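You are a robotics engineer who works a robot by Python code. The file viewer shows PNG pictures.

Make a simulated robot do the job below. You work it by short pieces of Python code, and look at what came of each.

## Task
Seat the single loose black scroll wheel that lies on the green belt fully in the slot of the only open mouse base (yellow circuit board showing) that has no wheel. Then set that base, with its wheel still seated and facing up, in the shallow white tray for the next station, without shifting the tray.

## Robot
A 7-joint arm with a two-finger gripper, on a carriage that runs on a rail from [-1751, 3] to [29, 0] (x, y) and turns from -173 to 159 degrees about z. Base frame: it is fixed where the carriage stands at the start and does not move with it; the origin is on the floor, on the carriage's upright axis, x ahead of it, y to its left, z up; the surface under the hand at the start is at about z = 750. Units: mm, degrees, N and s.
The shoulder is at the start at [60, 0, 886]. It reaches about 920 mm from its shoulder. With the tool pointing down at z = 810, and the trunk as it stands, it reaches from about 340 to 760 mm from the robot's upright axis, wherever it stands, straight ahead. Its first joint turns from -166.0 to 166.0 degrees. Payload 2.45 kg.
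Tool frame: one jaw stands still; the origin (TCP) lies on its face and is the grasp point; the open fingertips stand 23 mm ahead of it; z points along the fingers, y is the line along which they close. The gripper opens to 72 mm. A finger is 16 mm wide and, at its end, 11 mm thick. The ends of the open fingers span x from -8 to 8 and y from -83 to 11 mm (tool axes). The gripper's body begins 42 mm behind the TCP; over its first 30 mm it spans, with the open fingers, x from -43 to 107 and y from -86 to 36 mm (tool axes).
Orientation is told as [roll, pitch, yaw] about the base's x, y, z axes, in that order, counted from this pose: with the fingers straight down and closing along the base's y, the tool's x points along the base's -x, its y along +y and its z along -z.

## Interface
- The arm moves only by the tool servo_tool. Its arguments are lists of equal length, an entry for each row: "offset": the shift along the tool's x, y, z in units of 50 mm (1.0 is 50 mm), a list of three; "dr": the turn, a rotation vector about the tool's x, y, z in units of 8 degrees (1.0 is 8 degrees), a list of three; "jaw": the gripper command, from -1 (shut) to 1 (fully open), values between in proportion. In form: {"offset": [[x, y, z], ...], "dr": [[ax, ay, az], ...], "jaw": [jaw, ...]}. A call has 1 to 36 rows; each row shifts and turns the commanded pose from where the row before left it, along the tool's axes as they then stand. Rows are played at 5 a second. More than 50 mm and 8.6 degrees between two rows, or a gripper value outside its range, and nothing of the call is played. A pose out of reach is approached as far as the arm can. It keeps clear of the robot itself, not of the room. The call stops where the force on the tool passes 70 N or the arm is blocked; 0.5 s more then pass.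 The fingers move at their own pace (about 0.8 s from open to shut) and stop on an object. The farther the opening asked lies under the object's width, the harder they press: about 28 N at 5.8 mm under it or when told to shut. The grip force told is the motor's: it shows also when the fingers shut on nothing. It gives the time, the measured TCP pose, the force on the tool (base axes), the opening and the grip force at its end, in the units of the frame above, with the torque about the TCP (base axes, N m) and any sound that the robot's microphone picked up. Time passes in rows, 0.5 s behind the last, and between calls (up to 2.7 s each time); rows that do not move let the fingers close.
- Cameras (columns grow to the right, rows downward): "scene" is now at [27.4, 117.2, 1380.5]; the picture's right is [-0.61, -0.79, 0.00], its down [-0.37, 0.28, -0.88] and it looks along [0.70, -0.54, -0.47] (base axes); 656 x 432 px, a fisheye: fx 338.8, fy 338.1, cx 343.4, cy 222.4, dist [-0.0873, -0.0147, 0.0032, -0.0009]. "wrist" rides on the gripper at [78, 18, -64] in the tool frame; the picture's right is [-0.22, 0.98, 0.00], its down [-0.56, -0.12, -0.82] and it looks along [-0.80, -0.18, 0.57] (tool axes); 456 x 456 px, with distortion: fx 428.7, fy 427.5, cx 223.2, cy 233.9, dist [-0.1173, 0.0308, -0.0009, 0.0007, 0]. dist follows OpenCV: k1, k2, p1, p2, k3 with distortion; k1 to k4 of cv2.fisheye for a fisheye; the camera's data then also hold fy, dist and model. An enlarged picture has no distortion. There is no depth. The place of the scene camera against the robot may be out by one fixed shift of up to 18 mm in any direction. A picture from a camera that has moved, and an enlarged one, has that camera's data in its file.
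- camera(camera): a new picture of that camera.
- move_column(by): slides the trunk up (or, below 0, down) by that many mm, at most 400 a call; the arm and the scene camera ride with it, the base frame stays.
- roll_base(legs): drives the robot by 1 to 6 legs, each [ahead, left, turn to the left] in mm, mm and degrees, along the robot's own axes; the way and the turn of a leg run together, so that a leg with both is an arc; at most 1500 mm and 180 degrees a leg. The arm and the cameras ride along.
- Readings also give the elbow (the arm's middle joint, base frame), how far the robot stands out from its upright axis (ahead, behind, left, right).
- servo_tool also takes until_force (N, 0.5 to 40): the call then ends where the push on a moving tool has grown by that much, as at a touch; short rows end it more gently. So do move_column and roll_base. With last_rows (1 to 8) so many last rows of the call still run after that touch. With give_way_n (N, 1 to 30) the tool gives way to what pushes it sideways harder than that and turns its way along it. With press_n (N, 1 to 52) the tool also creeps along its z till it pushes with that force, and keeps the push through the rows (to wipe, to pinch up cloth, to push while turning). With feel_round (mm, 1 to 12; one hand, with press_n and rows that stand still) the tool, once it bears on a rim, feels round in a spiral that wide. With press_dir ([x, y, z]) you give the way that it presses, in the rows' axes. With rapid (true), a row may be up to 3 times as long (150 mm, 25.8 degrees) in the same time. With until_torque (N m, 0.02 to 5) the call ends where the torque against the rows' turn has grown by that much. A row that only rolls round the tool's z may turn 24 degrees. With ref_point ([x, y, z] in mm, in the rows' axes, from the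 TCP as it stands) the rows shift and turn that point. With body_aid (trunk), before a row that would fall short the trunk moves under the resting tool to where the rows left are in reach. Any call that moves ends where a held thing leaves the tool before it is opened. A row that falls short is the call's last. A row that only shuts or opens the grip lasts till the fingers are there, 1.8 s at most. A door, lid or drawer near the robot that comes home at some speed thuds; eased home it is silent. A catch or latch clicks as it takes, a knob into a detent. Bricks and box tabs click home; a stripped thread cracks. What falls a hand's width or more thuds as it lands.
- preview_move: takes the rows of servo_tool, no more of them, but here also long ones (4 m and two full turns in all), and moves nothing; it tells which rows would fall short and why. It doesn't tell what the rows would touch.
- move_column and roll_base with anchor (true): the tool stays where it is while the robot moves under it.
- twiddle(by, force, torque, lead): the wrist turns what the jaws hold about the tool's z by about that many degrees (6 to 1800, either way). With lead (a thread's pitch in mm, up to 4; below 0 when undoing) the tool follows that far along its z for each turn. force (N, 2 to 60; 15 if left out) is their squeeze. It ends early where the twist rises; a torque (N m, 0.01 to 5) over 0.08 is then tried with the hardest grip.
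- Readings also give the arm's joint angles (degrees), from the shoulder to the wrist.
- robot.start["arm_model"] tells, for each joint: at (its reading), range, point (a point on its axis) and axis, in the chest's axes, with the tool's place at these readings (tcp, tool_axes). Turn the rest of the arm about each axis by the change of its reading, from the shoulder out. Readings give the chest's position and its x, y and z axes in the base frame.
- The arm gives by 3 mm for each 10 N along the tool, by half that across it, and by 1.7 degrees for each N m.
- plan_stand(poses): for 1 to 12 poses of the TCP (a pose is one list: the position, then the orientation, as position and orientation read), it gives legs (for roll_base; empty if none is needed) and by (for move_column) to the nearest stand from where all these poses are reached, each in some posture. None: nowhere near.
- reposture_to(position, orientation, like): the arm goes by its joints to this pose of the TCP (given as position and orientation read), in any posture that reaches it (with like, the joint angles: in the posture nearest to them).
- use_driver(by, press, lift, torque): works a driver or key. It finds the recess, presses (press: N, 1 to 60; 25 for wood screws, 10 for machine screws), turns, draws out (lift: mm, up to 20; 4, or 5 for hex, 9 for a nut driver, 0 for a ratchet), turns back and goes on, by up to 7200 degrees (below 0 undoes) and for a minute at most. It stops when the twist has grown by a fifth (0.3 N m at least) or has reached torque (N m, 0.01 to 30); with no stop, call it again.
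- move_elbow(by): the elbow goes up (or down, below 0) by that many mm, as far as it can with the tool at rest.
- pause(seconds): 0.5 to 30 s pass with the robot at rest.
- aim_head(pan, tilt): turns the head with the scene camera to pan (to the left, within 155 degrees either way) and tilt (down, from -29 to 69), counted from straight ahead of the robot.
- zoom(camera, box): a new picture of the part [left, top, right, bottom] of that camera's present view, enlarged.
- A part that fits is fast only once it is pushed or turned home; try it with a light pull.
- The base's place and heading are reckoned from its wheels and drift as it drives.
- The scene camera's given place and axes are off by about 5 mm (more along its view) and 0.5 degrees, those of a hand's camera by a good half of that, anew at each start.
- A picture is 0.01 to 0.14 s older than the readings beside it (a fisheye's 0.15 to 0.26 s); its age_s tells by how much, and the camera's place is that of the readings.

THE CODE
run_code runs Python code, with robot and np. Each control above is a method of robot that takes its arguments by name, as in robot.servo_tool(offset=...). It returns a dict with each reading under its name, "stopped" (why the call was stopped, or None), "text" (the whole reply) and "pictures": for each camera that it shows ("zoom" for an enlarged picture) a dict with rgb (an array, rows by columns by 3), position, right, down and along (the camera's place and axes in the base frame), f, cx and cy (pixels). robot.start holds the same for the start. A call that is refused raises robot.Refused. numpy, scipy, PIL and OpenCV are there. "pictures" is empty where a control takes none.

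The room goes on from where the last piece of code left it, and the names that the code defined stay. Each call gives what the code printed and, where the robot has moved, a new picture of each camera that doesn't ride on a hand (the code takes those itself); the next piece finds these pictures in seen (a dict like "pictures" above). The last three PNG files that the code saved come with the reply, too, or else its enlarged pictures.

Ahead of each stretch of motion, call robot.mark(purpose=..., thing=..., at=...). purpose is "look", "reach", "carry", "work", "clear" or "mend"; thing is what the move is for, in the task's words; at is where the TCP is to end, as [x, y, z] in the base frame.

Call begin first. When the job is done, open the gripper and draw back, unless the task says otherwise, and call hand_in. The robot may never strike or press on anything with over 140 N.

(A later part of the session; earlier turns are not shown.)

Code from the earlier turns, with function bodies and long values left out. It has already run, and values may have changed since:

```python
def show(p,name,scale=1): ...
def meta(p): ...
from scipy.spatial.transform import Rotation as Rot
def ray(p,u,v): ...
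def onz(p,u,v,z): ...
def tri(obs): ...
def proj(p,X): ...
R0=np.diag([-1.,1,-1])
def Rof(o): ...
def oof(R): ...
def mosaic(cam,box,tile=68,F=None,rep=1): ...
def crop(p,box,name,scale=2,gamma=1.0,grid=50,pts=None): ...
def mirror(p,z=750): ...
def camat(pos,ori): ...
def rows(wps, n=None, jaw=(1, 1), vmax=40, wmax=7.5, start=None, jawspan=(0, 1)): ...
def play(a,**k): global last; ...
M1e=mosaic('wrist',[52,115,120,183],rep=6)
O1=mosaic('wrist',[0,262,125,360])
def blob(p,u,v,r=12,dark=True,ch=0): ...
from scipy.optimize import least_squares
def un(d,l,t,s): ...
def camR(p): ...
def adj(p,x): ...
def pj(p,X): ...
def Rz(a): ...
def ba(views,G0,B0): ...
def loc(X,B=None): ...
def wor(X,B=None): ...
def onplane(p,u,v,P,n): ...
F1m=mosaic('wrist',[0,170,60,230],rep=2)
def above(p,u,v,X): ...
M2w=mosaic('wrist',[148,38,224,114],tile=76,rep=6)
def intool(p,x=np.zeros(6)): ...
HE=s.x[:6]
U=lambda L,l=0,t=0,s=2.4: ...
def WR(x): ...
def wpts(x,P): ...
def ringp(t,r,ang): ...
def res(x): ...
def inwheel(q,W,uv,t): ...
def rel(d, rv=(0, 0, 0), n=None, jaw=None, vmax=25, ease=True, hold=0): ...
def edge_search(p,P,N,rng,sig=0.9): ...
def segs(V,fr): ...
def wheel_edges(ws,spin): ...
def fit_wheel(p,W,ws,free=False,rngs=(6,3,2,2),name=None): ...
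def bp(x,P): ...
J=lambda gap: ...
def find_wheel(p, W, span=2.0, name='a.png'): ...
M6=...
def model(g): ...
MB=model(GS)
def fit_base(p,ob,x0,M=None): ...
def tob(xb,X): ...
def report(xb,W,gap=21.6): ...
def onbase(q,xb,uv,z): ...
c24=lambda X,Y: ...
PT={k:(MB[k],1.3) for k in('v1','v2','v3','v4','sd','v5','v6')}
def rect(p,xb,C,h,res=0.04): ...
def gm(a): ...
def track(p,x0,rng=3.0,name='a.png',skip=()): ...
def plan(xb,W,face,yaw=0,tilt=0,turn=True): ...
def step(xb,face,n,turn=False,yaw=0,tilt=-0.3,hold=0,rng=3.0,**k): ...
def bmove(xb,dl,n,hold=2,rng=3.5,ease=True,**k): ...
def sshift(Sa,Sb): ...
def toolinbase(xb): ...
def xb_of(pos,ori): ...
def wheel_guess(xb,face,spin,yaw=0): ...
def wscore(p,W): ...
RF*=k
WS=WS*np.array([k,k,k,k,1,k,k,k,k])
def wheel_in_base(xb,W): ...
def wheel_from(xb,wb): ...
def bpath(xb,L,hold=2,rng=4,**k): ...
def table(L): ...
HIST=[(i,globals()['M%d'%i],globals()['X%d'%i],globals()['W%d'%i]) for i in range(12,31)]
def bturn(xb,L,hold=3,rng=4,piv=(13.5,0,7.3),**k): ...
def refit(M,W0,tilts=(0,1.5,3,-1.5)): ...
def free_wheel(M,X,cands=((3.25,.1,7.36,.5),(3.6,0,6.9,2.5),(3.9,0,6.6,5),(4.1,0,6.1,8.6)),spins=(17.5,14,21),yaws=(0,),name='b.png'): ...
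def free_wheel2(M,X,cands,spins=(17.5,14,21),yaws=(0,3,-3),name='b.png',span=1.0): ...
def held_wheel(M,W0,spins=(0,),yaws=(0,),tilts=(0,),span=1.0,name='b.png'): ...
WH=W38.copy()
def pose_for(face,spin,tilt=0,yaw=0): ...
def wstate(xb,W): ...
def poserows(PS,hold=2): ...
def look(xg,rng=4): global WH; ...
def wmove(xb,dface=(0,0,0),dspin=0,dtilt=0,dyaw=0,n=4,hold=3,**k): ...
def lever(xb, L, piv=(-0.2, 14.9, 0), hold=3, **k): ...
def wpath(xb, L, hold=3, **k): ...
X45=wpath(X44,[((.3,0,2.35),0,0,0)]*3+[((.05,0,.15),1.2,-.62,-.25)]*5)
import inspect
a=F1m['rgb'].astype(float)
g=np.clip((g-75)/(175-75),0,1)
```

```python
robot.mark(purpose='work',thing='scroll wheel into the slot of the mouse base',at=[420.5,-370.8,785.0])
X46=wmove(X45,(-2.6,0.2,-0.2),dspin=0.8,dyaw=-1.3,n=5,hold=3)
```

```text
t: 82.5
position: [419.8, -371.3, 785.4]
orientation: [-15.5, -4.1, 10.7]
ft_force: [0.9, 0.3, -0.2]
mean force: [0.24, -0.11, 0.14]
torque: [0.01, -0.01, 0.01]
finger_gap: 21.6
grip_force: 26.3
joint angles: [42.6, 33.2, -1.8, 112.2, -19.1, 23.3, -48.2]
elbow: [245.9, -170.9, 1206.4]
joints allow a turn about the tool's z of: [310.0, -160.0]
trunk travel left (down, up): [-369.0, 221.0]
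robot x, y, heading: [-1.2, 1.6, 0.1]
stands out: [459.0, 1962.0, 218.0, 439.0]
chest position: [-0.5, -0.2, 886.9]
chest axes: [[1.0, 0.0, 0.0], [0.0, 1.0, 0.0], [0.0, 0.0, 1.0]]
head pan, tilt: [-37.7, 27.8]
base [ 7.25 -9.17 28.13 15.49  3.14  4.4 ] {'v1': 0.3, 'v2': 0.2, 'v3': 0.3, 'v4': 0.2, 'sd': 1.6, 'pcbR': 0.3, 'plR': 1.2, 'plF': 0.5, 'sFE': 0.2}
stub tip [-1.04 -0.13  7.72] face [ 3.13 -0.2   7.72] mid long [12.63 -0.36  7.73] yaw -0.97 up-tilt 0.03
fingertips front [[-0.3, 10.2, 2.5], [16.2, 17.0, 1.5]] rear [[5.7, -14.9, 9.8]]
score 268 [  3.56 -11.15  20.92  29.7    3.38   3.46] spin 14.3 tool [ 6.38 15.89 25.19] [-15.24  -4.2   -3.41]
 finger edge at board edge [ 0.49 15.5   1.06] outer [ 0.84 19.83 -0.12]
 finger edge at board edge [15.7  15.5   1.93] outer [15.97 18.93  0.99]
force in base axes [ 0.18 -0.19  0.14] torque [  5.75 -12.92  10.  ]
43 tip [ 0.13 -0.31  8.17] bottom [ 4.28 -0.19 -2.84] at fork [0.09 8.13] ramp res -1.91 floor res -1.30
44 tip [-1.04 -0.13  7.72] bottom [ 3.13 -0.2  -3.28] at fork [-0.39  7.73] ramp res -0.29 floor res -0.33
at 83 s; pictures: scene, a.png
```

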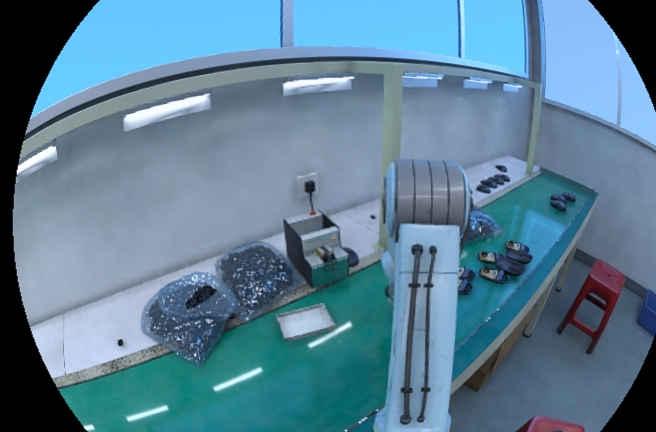

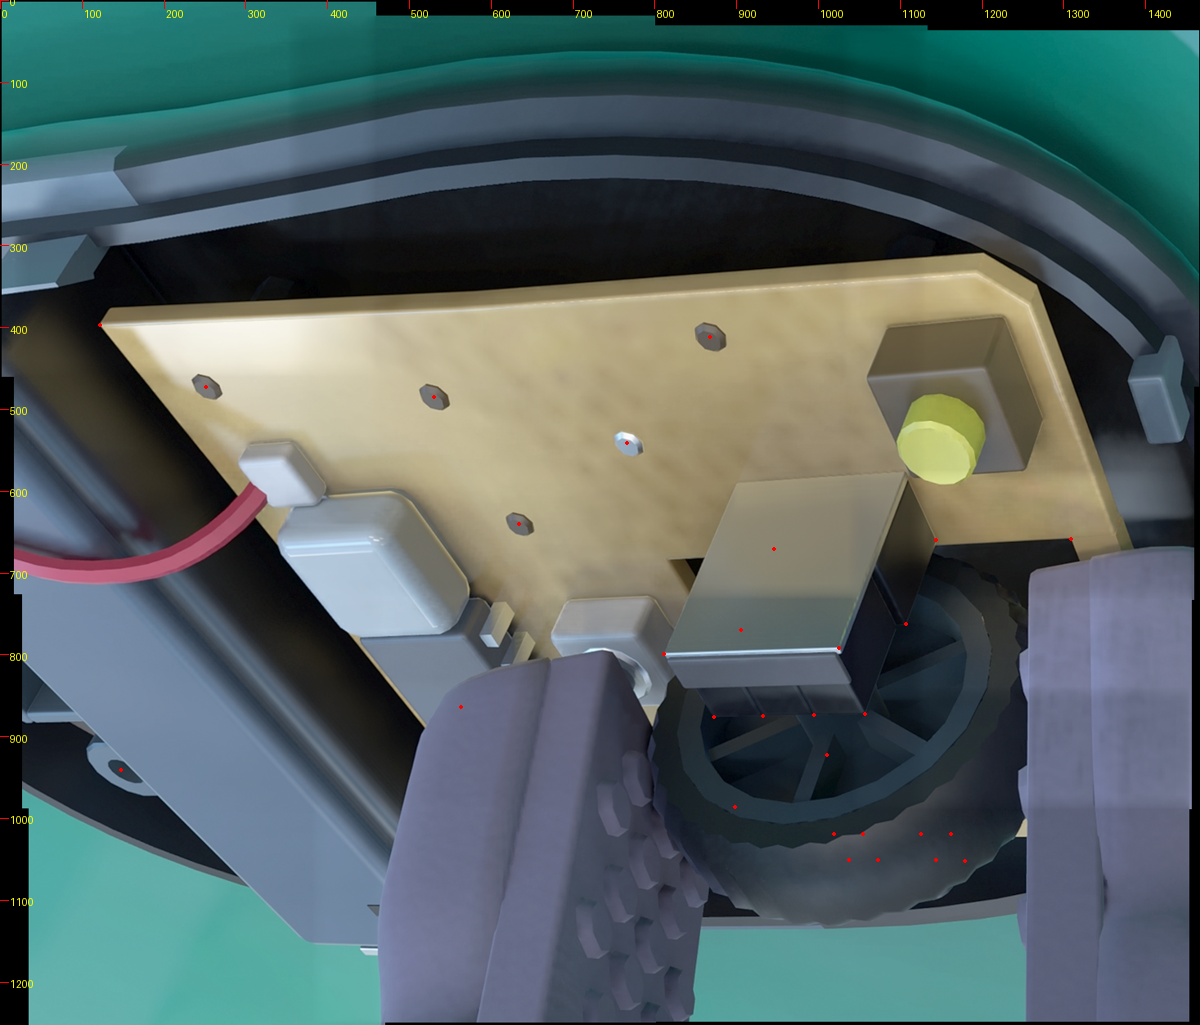

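```python
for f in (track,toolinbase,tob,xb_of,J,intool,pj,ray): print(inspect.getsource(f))
print({k:np.round(v,2).tolist() for k,v in MB.items()} if isinstance(MB,dict) else MB)
print(type(PT),list(PT)[:60] if isinstance(PT,dict) else PT)
from scipy.spatial.transform import Slerp
Rb=R0@WR(X46);p_=-Rb.T@X46[:3];R_=Rb.T.copy()
ct=np.array([0,-17,23.]);c0=p_+R_@ct;print(c0,R_)
R1=Rof([0,0,-88]);c1=np.array([8.0,-1.5,14.5]);print(R1)
ss=lambda t:np.clip(t,0,1)**2*(3-2*np.clip(t,0,1))
n=19;sl=Slerp([0,1],Rot.from_matrix([R_,R1]));PS=[(p_,R_)]*3
for i in range(1,n+1):
    t=i/n;R=sl(ss((t-.12)/.88)).as_matrix();c=c0+(c1-c0)*np.array([ss(t/.4),ss(t/.3),ss(t/.4)]);PS.append((c-R@ct,R))
th=np.radians(np.arange(0,360,5))
OB=np.array([[a,11*np.cos(t),7.4+11*np.sin(t)] for a in(2.3,6,10.8) for t in th]+[[a,b,12.1] for a in(-4.75,0) for b in(-5,5)]+[[20.8,0,10],[-10.45,10.45,5.1],[20.45,10.45,5.1],[6,-17,4.6]])
def clr(p,R,gap,OB=OB):
    Q=(OB-p)@R;o=[]
    for lo,hi in(([-8,0,-40],[8,11,23]),([-8,-gap-11,-40],[8,-gap,23])):
        o.append(np.linalg.norm(np.maximum(0,np.maximum(lo-Q,Q-hi)),axis=1).min())
    return np.round(o,1)
for p,R in PS: print(p,oof(R),clr(p,R,34))
A=poserows(PS,1);A['jaw']=[J(28)]+[J(34)]*(len(A['offset'])-1)
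print(max(np.linalg.norm(A['dr'],axis=1))*8)
print(robot.preview_move(**A)['text'])
```

```text
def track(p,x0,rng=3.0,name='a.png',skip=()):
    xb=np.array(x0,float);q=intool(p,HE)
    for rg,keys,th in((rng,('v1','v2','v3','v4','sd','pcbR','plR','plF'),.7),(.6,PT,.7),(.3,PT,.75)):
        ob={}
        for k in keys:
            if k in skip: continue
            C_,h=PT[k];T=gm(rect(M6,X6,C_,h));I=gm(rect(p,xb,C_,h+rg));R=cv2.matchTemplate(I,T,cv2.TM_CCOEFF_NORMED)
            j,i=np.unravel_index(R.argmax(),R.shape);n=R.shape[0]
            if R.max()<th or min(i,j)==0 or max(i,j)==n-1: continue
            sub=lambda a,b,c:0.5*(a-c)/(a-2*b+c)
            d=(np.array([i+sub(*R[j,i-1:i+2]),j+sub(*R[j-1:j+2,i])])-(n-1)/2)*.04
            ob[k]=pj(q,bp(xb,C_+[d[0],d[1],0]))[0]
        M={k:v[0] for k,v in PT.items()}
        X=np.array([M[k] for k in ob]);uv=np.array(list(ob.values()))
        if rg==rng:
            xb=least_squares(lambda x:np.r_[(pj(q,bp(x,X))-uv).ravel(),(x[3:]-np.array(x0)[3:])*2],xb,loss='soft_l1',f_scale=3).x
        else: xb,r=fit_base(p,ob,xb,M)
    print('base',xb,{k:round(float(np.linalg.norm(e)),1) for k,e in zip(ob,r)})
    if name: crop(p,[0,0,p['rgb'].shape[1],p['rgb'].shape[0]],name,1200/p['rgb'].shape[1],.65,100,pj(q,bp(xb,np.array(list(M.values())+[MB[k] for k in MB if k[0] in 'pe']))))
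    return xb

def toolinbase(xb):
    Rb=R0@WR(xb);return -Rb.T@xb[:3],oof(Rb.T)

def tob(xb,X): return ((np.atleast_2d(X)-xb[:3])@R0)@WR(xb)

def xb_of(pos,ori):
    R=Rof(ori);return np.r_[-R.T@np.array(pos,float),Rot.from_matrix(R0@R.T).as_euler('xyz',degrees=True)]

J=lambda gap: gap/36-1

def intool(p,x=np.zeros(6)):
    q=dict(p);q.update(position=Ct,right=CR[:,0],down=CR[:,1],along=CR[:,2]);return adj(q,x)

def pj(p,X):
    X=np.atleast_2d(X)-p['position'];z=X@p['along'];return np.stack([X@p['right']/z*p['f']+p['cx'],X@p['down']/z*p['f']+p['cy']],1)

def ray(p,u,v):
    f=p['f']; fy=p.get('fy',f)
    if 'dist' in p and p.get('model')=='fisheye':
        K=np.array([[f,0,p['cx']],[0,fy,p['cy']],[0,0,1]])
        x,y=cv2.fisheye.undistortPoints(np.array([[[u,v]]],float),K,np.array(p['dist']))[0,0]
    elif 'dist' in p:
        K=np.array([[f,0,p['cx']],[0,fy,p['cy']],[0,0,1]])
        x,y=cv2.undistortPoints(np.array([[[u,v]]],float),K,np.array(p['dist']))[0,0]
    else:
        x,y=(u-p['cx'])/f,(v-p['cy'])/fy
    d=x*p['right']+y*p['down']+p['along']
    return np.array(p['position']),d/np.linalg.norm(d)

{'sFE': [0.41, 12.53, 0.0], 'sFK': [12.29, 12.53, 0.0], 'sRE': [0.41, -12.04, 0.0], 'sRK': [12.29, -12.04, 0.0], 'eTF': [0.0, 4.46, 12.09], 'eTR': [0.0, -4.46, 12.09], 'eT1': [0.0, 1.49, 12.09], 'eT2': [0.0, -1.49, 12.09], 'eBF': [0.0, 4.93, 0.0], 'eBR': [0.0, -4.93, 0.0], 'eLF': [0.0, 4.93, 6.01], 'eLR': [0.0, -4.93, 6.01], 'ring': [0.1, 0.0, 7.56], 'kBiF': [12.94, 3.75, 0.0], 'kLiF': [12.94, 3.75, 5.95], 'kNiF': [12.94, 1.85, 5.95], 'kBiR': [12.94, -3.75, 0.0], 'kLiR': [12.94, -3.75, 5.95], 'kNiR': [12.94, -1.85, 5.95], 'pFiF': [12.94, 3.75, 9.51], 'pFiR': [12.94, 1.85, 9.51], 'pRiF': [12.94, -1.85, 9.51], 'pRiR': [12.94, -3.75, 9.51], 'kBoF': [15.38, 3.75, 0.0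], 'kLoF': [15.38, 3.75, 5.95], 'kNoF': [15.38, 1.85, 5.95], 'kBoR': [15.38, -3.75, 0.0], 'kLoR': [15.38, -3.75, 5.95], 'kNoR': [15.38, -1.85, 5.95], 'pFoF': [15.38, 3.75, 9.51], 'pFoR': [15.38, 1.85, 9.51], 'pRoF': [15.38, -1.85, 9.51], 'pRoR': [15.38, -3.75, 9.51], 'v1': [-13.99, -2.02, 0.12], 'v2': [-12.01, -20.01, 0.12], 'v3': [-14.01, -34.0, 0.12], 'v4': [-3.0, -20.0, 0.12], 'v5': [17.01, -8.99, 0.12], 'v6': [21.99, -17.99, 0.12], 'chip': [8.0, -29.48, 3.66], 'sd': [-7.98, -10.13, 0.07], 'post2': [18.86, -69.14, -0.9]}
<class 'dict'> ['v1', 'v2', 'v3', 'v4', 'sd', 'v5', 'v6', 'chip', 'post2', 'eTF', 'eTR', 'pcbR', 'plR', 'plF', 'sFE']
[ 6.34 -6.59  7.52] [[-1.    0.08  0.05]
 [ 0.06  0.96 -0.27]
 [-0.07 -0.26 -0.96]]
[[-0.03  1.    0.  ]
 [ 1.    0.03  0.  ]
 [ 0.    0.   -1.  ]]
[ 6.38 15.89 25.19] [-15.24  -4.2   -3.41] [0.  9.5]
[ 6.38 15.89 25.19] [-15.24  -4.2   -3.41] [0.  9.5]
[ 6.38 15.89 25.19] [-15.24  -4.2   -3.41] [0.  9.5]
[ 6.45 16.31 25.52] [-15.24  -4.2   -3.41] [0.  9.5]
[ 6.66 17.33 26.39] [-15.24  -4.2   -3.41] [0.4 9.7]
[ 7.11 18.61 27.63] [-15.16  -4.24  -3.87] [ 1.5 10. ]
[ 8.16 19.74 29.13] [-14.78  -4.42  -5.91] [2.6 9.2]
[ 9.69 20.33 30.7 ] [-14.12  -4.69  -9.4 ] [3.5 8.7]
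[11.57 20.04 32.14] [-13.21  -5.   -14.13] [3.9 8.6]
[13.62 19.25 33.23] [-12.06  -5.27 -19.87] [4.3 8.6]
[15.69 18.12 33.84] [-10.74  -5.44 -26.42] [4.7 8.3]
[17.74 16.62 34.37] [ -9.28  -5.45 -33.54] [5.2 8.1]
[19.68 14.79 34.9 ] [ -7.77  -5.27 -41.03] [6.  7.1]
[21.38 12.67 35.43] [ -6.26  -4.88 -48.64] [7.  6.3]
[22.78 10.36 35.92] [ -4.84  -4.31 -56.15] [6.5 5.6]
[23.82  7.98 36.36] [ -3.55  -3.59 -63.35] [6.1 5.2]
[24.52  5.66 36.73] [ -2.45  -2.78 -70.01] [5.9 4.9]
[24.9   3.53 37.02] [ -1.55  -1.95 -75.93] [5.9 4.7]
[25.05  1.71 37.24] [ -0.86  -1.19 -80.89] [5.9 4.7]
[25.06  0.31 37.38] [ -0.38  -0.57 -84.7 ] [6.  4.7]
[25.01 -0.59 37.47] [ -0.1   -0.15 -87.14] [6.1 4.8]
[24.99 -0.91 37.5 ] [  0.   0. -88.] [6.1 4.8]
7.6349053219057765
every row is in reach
at 83 s; pictures: scene
```

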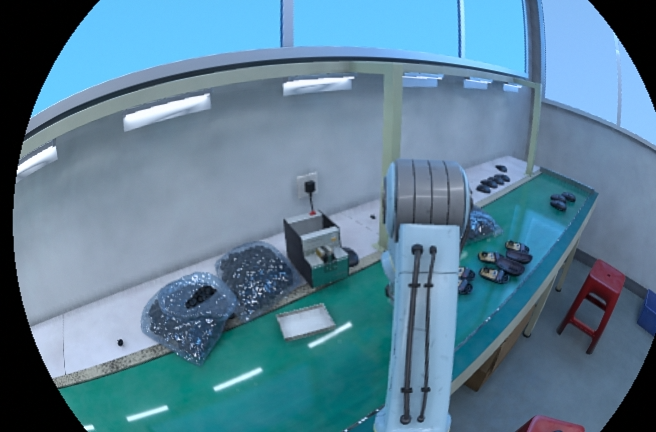

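```python
robot.mark(purpose='clear',thing='scroll wheel, resting in the slot',at=[419.4,-370.7,785.2])
Rb=R0@WR(X46)
L=[(-.25,.35,-.1),(-.25,.35,-.1),(0,0,0),(0,0,0),(0,0,0),(0,0,0)]
play(dict(offset=[(Rb@np.array(d,float)/50).tolist() for d in L],dr=[[0,0,0]]*6,jaw=[J(15),J(15),J(18.1),J(21.2),J(21.2),J(25)]))
Wheld=WH.copy()
X47=look(X46,2)
```

```text
t: 84.3
position: [418.3, -368.7, 783.7]
orientation: [-15.3, -4.1, 10.9]
ft_force: [1.0, -0.4, 0.2]
mean force: [0.2, 0.41, -0.21]
torque: [0.03, 0.0, -0.01]
finger_gap: 24.9
grip_force: 0.0
joint angles: [42.5, 33.1, -1.9, 112.5, -19.1, 23.2, -48.1]
elbow: [246.3, -171.9, 1207.6]
joints allow a turn about the tool's z of: [310.0, -160.0]
trunk travel left (down, up): [-369.0, 221.0]
robot x, y, heading: [-1.2, 1.6, 0.1]
stands out: [458.0, 1962.0, 218.0, 438.0]
chest position: [-0.5, -0.2, 886.9]
chest axes: [[1.0, 0.0, 0.0], [0.0, 1.0, 0.0], [0.0, 0.0, 1.0]]
head pan, tilt: [-37.7, 27.8]
base [ 7.23 -9.91 28.21 15.5   3.02  4.87] {'v1': 0.2, 'v2': 0.2, 'v3': 0.3, 'v4': 0.2, 'sd': 1.5, 'pcbR': 0.3, 'plR': 1.2, 'plF': 0.5, 'sFE': 0.3}
wheel n 315 med 0.11 [  3.28 -12.1   21.15  30.08   2.51   4.88]
score 276
stub tip [-0.81 -0.5   7.62] face [ 3.36 -0.49  7.66] mid long [12.86 -0.47  7.74] yaw 0.15 up-tilt 0.49
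fingertips front [[-0.2, 11.0, 2.4], [16.4, 17.6, 1.4]] rear [[5.6, -14.2, 9.7]]
score 276 [  3.28 -12.1   21.15  30.08   2.51   4.88] spin 14.6 tool [ 6.54 16.56 25.08] [-15.23  -4.2   -3.9 ]
 finger edge at board edge [ 0.6  15.5   1.15] outer [ 1.04 20.55 -0.23]
 finger edge at board edge [15.81 15.5   1.98] outer [16.16 19.52  0.88]
force in base axes [ 0.33  0.31 -0.21] torque [ 28.01 -10.75 -10.  ]
44 tip [-1.04 -0.13  7.72] bottom [ 3.13 -0.2  -3.28] at fork [-0.39  7.73] ramp res -0.29 floor res -0.33
45 tip [-0.81 -0.5   7.62] bottom [ 3.46 -0.49 -3.34] at fork [-0.46  7.75] ramp res -0.43 floor res -0.41
at 84 s; pictures: scene, a.png, b.png
```

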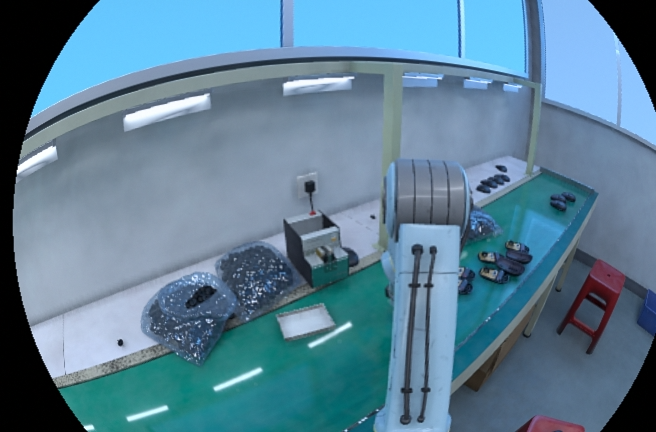

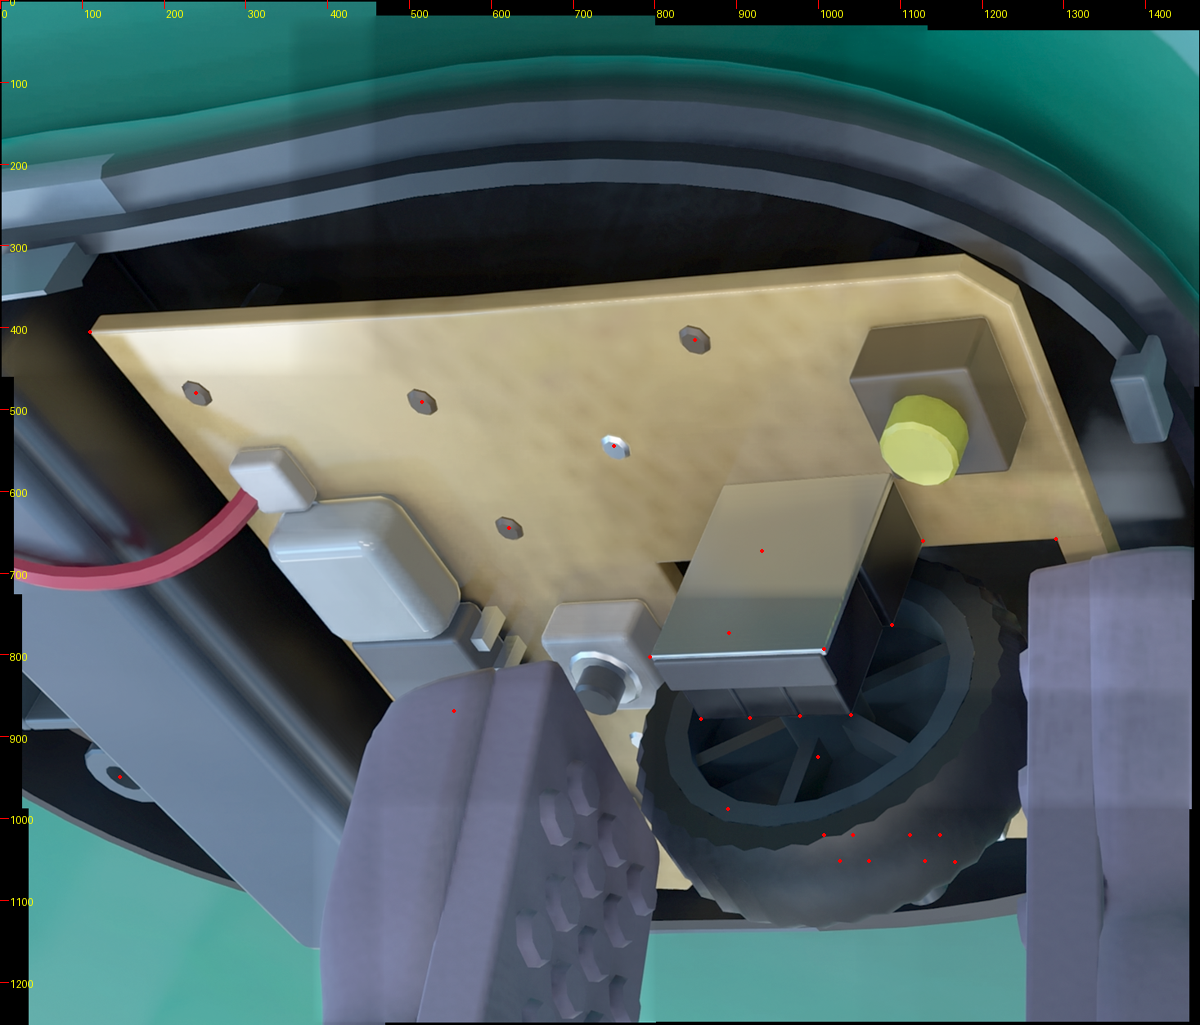

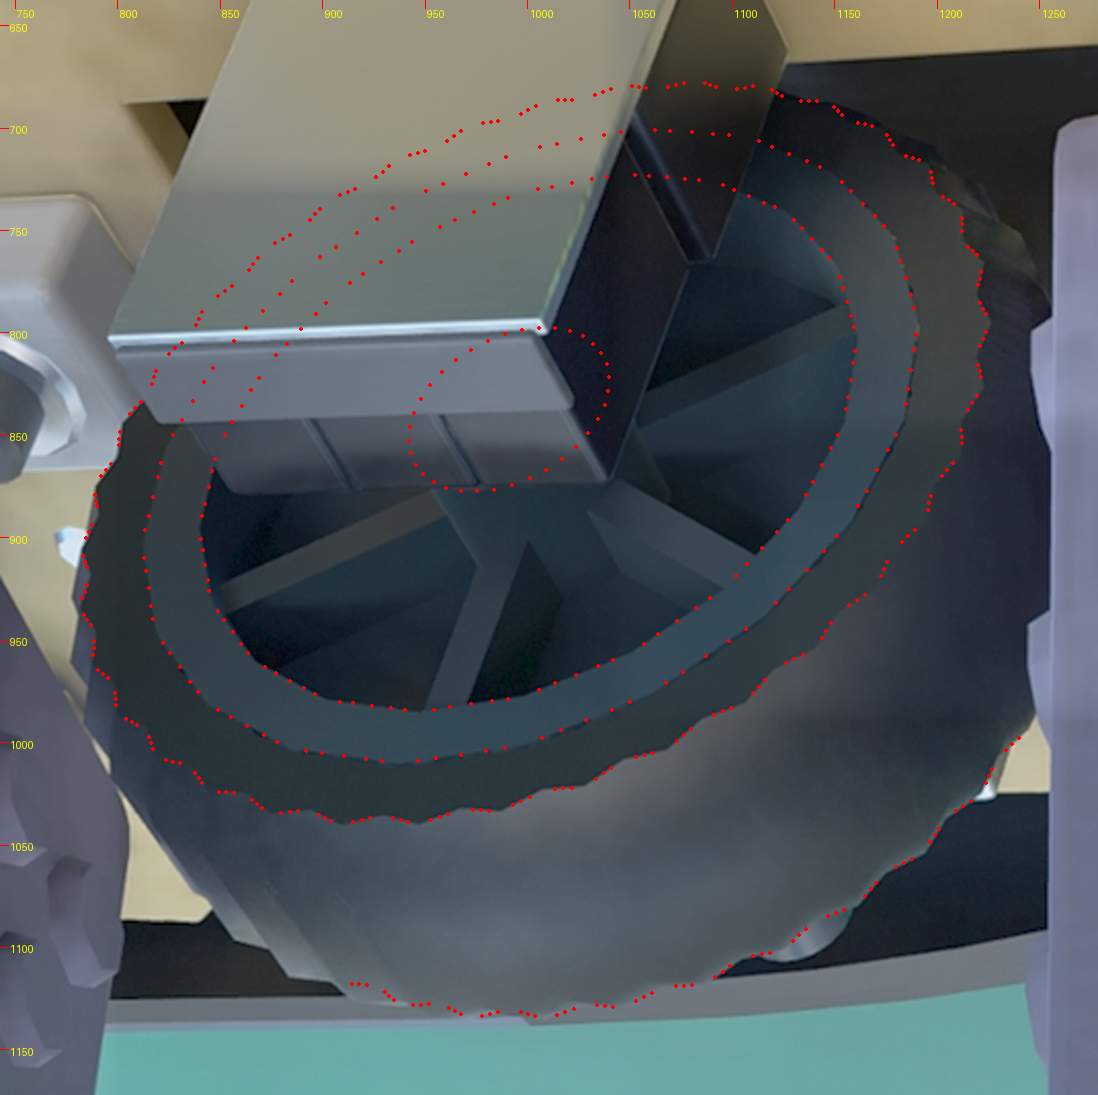

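```python
Rb=R0@WR(X47);p_=-Rb.T@X47[:3];R_=Rb.T.copy()
PS=[(p_,R_)]
for d in((-.35,.35,0),(-.45,.55,0),(-.3,.8,.2)): PS.append((PS[-1][0]+d,R_))
c0=PS[-1][0]+R_@ct;n=18;sl=Slerp([0,1],Rot.from_matrix([R_,R1]))
eo=lambda t:1-(1-np.clip(t,0,1))**2
for i in range(1,n+1):
    t=i/n;R=sl(ss((t-.06)/.94)).as_matrix();c=c0+(c1-c0)*np.array([ss(t/.5),eo(t/.35),ss(t/.4)]);PS.append((c-R@ct,R))
print([clr(p,R,34).tolist() for p,R in PS])
A=poserows(PS,1);A['jaw']=[J(28),J(31)]+[J(34)]*(len(A['offset'])-2)
robot.mark(purpose='reach',thing='scroll wheel axle and its socket on the mouse base',at=[441.4,-382.5,797.5])
play(A)
N1=mosaic('wrist',[0,0,280,260],rep=2);show(N1,'a.png')
print(N1['rgb'].shape)
```

```text
[[0.0, 9.0], [0.3, 8.9], [0.8, 8.6], [1.5, 8.4], [2.1, 8.4], [2.5, 8.8], [2.8, 8.6], [3.1, 8.5], [3.5, 8.6], [4.0, 8.6], [4.6, 8.5], [5.3, 8.0], [6.1, 7.0], [7.0, 6.2], [6.4, 5.6], [6.1, 5.2], [5.9, 4.9], [5.9, 4.7], [5.9, 4.7], [6.0, 4.7], [6.1, 4.8], [6.1, 4.8]]
t: 88.9
position: [440.7, -381.9, 797.8]
orientation: [-0.5, 0.1, -73.4]
ft_force: [0.5, -0.8, 0.8]
torque: [-0.02, -0.01, -0.03]
finger_gap: 33.8
grip_force: 0.1
joint angles: [32.4, 39.9, -18.8, 96.2, 1.4, 54.5, 0.9]
elbow: [298.4, -163.0, 1175.3]
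joints allow a turn about the tool's z of: [270.0, -220.0]
trunk travel left (down, up): [-369.0, 221.0]
robot x, y, heading: [-1.2, 1.6, 0.1]
stands out: [502.0, 1962.0, 219.0, 441.0]
chest position: [-0.5, -0.1, 886.9]
chest axes: [[1.0, 0.0, 0.0], [0.0, 1.0, -0.0002], [0.0, 0.0002, 1.0]]
head pan, tilt: [-37.7, 27.8]
(1669, 1792, 3)
at 89 s; pictures: scene, a.png
```

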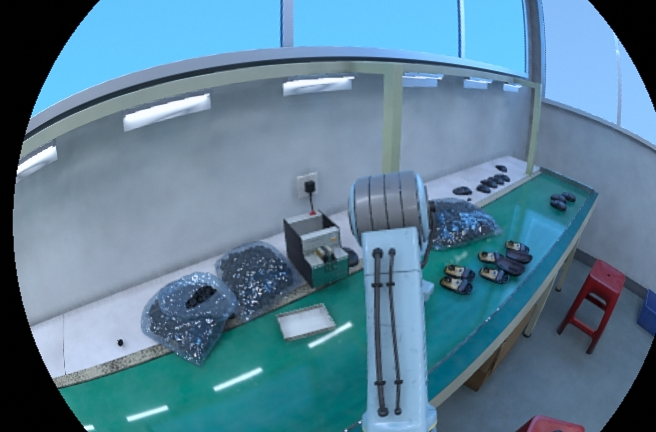

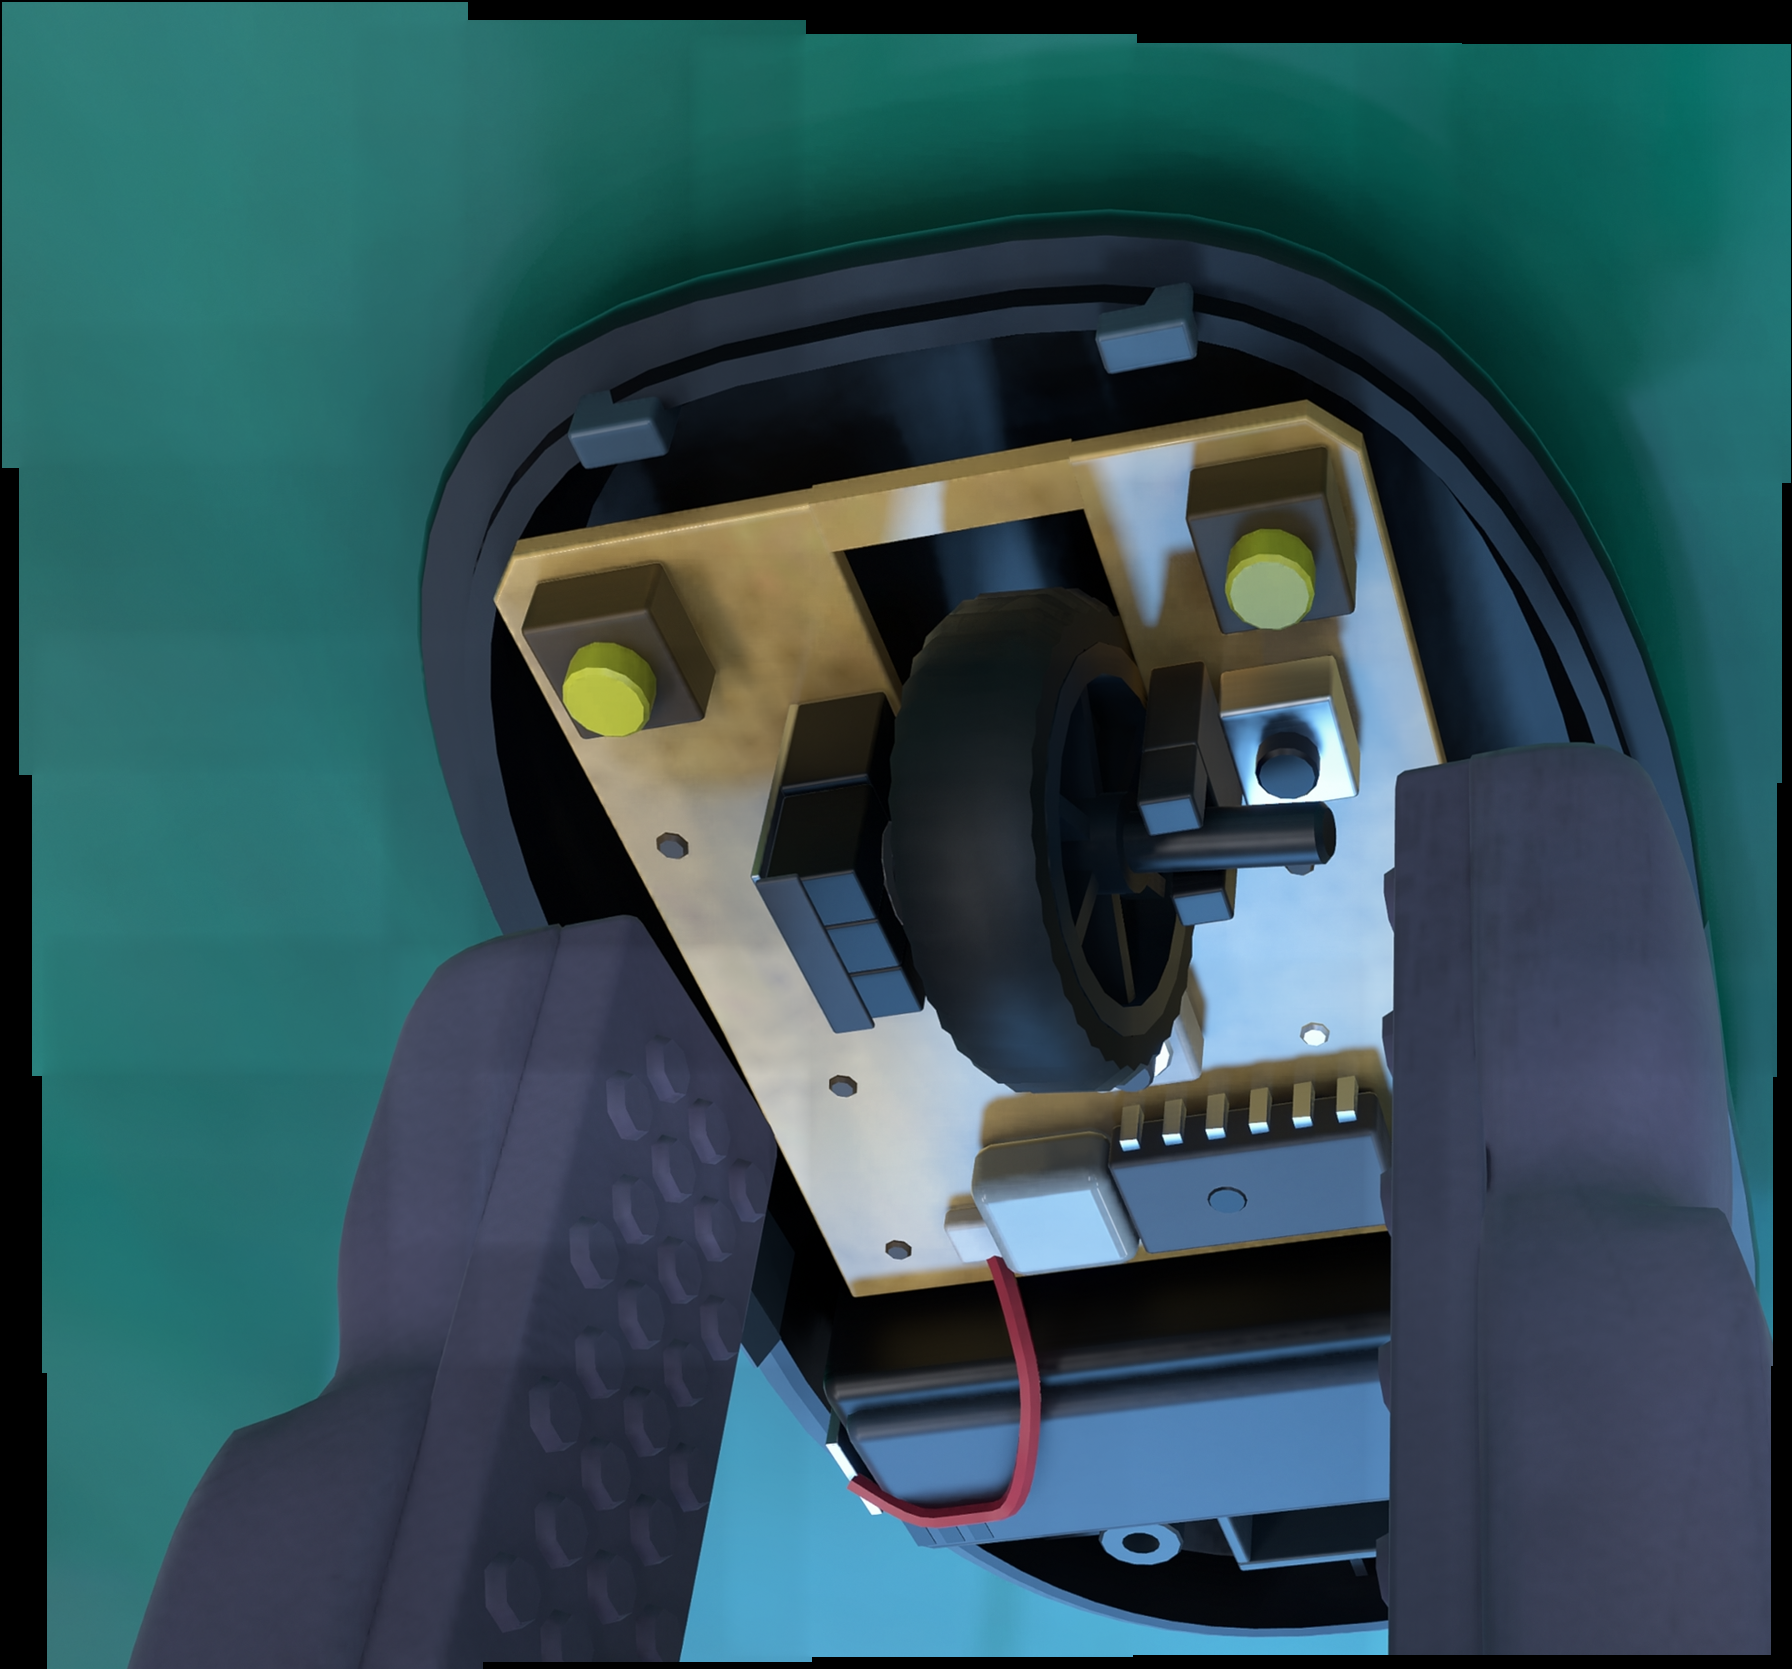

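```python
ob=dict(v1=(672,845),v2=(843,1086),v3=(898,1249),v6=(1314,1034),chip=(1227,1199),post2=(1141,1543),sFE=(833,552),sFK=(1084,509),eTF=(854,870),eTR=(924,1008),eBF=(885,693),kBiF=(1153,668),kBoF=(1203,662))
Y1,r=fit_base(N1,ob,xb_of([25,-1,37.5],[0,0,-88]),MB);print(Y1,toolinbase(Y1),np.round(r,1).tolist())
crop(N1,[740,560,1400,1120],'a.png',scale=2,gamma=.5,pts=pj(intool(N1,HE),bp(Y1,np.array(list(MB.values())))))
```

```text
[  1.46 -24.85  37.18   0.07  -0.6   88.26] (array([25.27, -0.66, 36.92]), array([ -0.6 ,  -0.05, -88.26])) [[1.0, 0.7], [-0.2, -0.4], [0.0, -0.0], [114.8, -56.5], [-0.3, 1.0], [383.9, -39.5], [-0.3, 0.0], [0.3, -0.3], [0.2, -0.0], [-0.8, 3.0], [-0.2, -3.0], [-0.0, 0.4], [-0.0, -1.7]]
at 89 s; pictures: a.png
```

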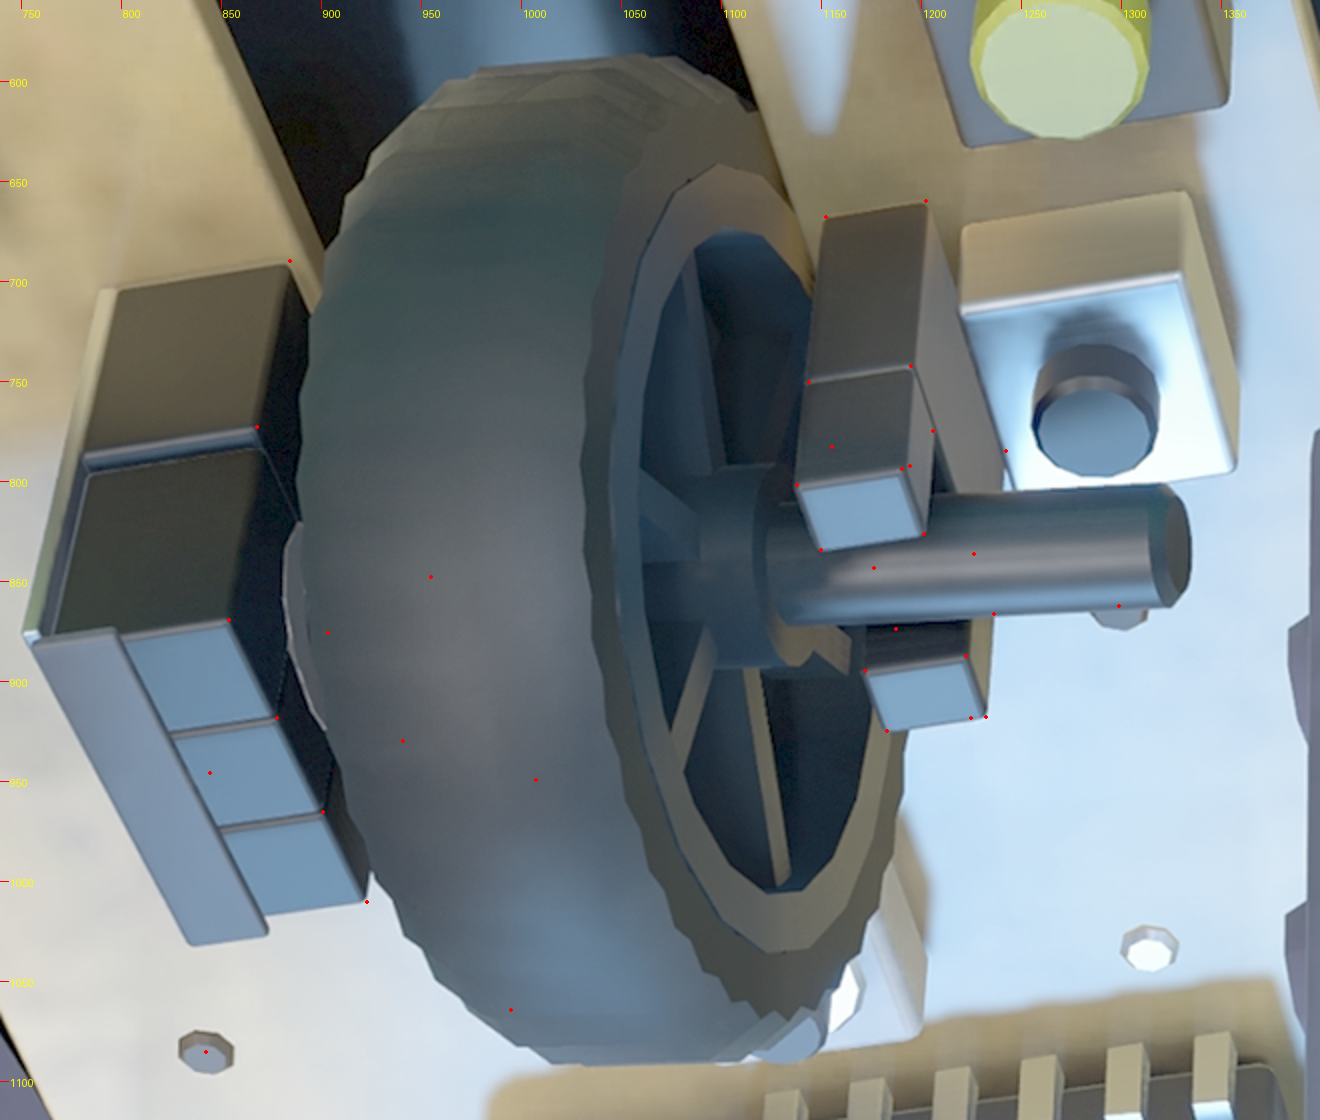

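```python
print(RF)
def wR(w): return Rot.from_euler('xyz',[w[3],-w[4],w[5]],degrees=True).as_matrix()
def wb(w,P): return np.atleast_2d(P)@wR(w).T+w[:3]
def far_edges(w,cam,sh):
    ra,tip=sh
    c=(cam-w[:3])@wR(w);phi=np.arctan2(c[2],c[1])
    ang=np.arange(73)*5.;r=np.where(np.arange(73)%2,WS[0],RF);a20=np.arange(21)*18.+WS[4]
    L=[segs(ringp(WS[1],r,ang),(.3,.5,.7)),segs(ringp(WS[1]+.1,WS[2],a20),(.15,.3,.5,.7,.85)),segs(ringp(WS[1]+.1,WS[3],a20),(.15,.3,.5,.7,.85))]
    for s_ in(1,-1):
        u=ra*np.array([0,np.cos(phi+s_*np.pi/2),np.sin(phi+s_*np.pi/2)]);aa=np.linspace(12.6,15.6,25)
        L.append((np.outer(aa,[1,0,0])+u,np.tile([1.,0,0],(25,1))))
    t=phi+np.radians(np.linspace(-70,70,20));L.append((np.stack([tip+0*t,ra*np.cos(t),ra*np.sin(t)],1),np.stack([0*t,-np.sin(t),np.cos(t)],1)))
    return np.concatenate([l[0] for l in L]),np.concatenate([l[1] for l in L])
def fit_far(p,Y,w0,sh,free=False,rngs=(6,4,3,2,2),name='b.png'):
    q=intool(p,HE);cam=tob(Y,q['position'])[0];x=np.r_[w0,sh] if free else np.array(w0,float)
    def f(x):
        X,D=far_edges(x,cam,x[6:] if free else sh);P=pj(q,bp(Y,wb(x,X)));return P,pj(q,bp(Y,wb(x,X+D*.01)))-P
    for rg in rngs:
        P,T=f(x);T/=np.linalg.norm(T,axis=1)[:,None];N=np.stack([T[:,1],-T[:,0]],1)
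        E,g=edge_search(p,P,N,rg);w=np.clip((g-1)/3,0,1)
        s=least_squares(lambda x:((f(x)[0]-E)*N).sum(1)*w,x,loss='cauchy',f_scale=max(.4,rg/6));x=s.x
    sc=int(((abs(s.fun)<.6)&(w>.5)).sum())
    if name:
        P=f(x)[0];l,t=P.min(0)-[300,60];r_,b=P.max(0)+[110,60];crop(p,[l,t,r_,b],name,1300/(r_-l),.5,50,P)
    return x,sc
def wrep(w):
    P=wb(w,[[-4.17,0,0],[16.8,0,0]]);d=wR(w)[:,0];print('stub',P[0],'axle end',P[1],'fork in',(w[:3]+d*(12.94-w[0])/d[0])[1:],'fork out',(w[:3]+d*(15.38-w[0])/d[0])[1:],'face a %.2f spin %.1f tilt %.2f yaw %.2f'%(w[0],w[3],w[4],w[5]))
res=[]
for yw in(-2,0,2):
  for b in(-.3,.3):
    for sp in (13,16):
        res.append(fit_far(N1,Y1,[4.08,b-yw*.17,6.08,sp,8.5,yw],[1.45,16.4],name=None))
res.sort(key=lambda r:-r[1])
for x,sc in res[:4]: print(x,sc)
x,sc=fit_far(N1,Y1,res[0][0],[1.45,16.4],free=True);print(x,sc);wrep(x);w1_=x[:6];SH=x[6:]
```

```text
10.6303617
[ 4.   -0.52  5.94 16.34  8.59  0.48] 264
[ 4.   -0.52  5.94 16.34  8.59  0.48] 264
[ 4.   -0.52  5.94 16.34  8.59  0.48] 264
[ 4.   -0.52  5.94 16.34  8.59  0.48] 264
[ 4.01 -0.5   5.96 16.33  8.57  0.48  1.41 16.67] 318
stub [-0.12 -0.54  5.34] axle end [20.62 -0.36  8.47] fork in [-0.43  7.31] fork out [-0.41  7.68] face a 4.01 spin 16.3 tilt 8.57 yaw 0.48
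at 89 s; pictures: b.png
```

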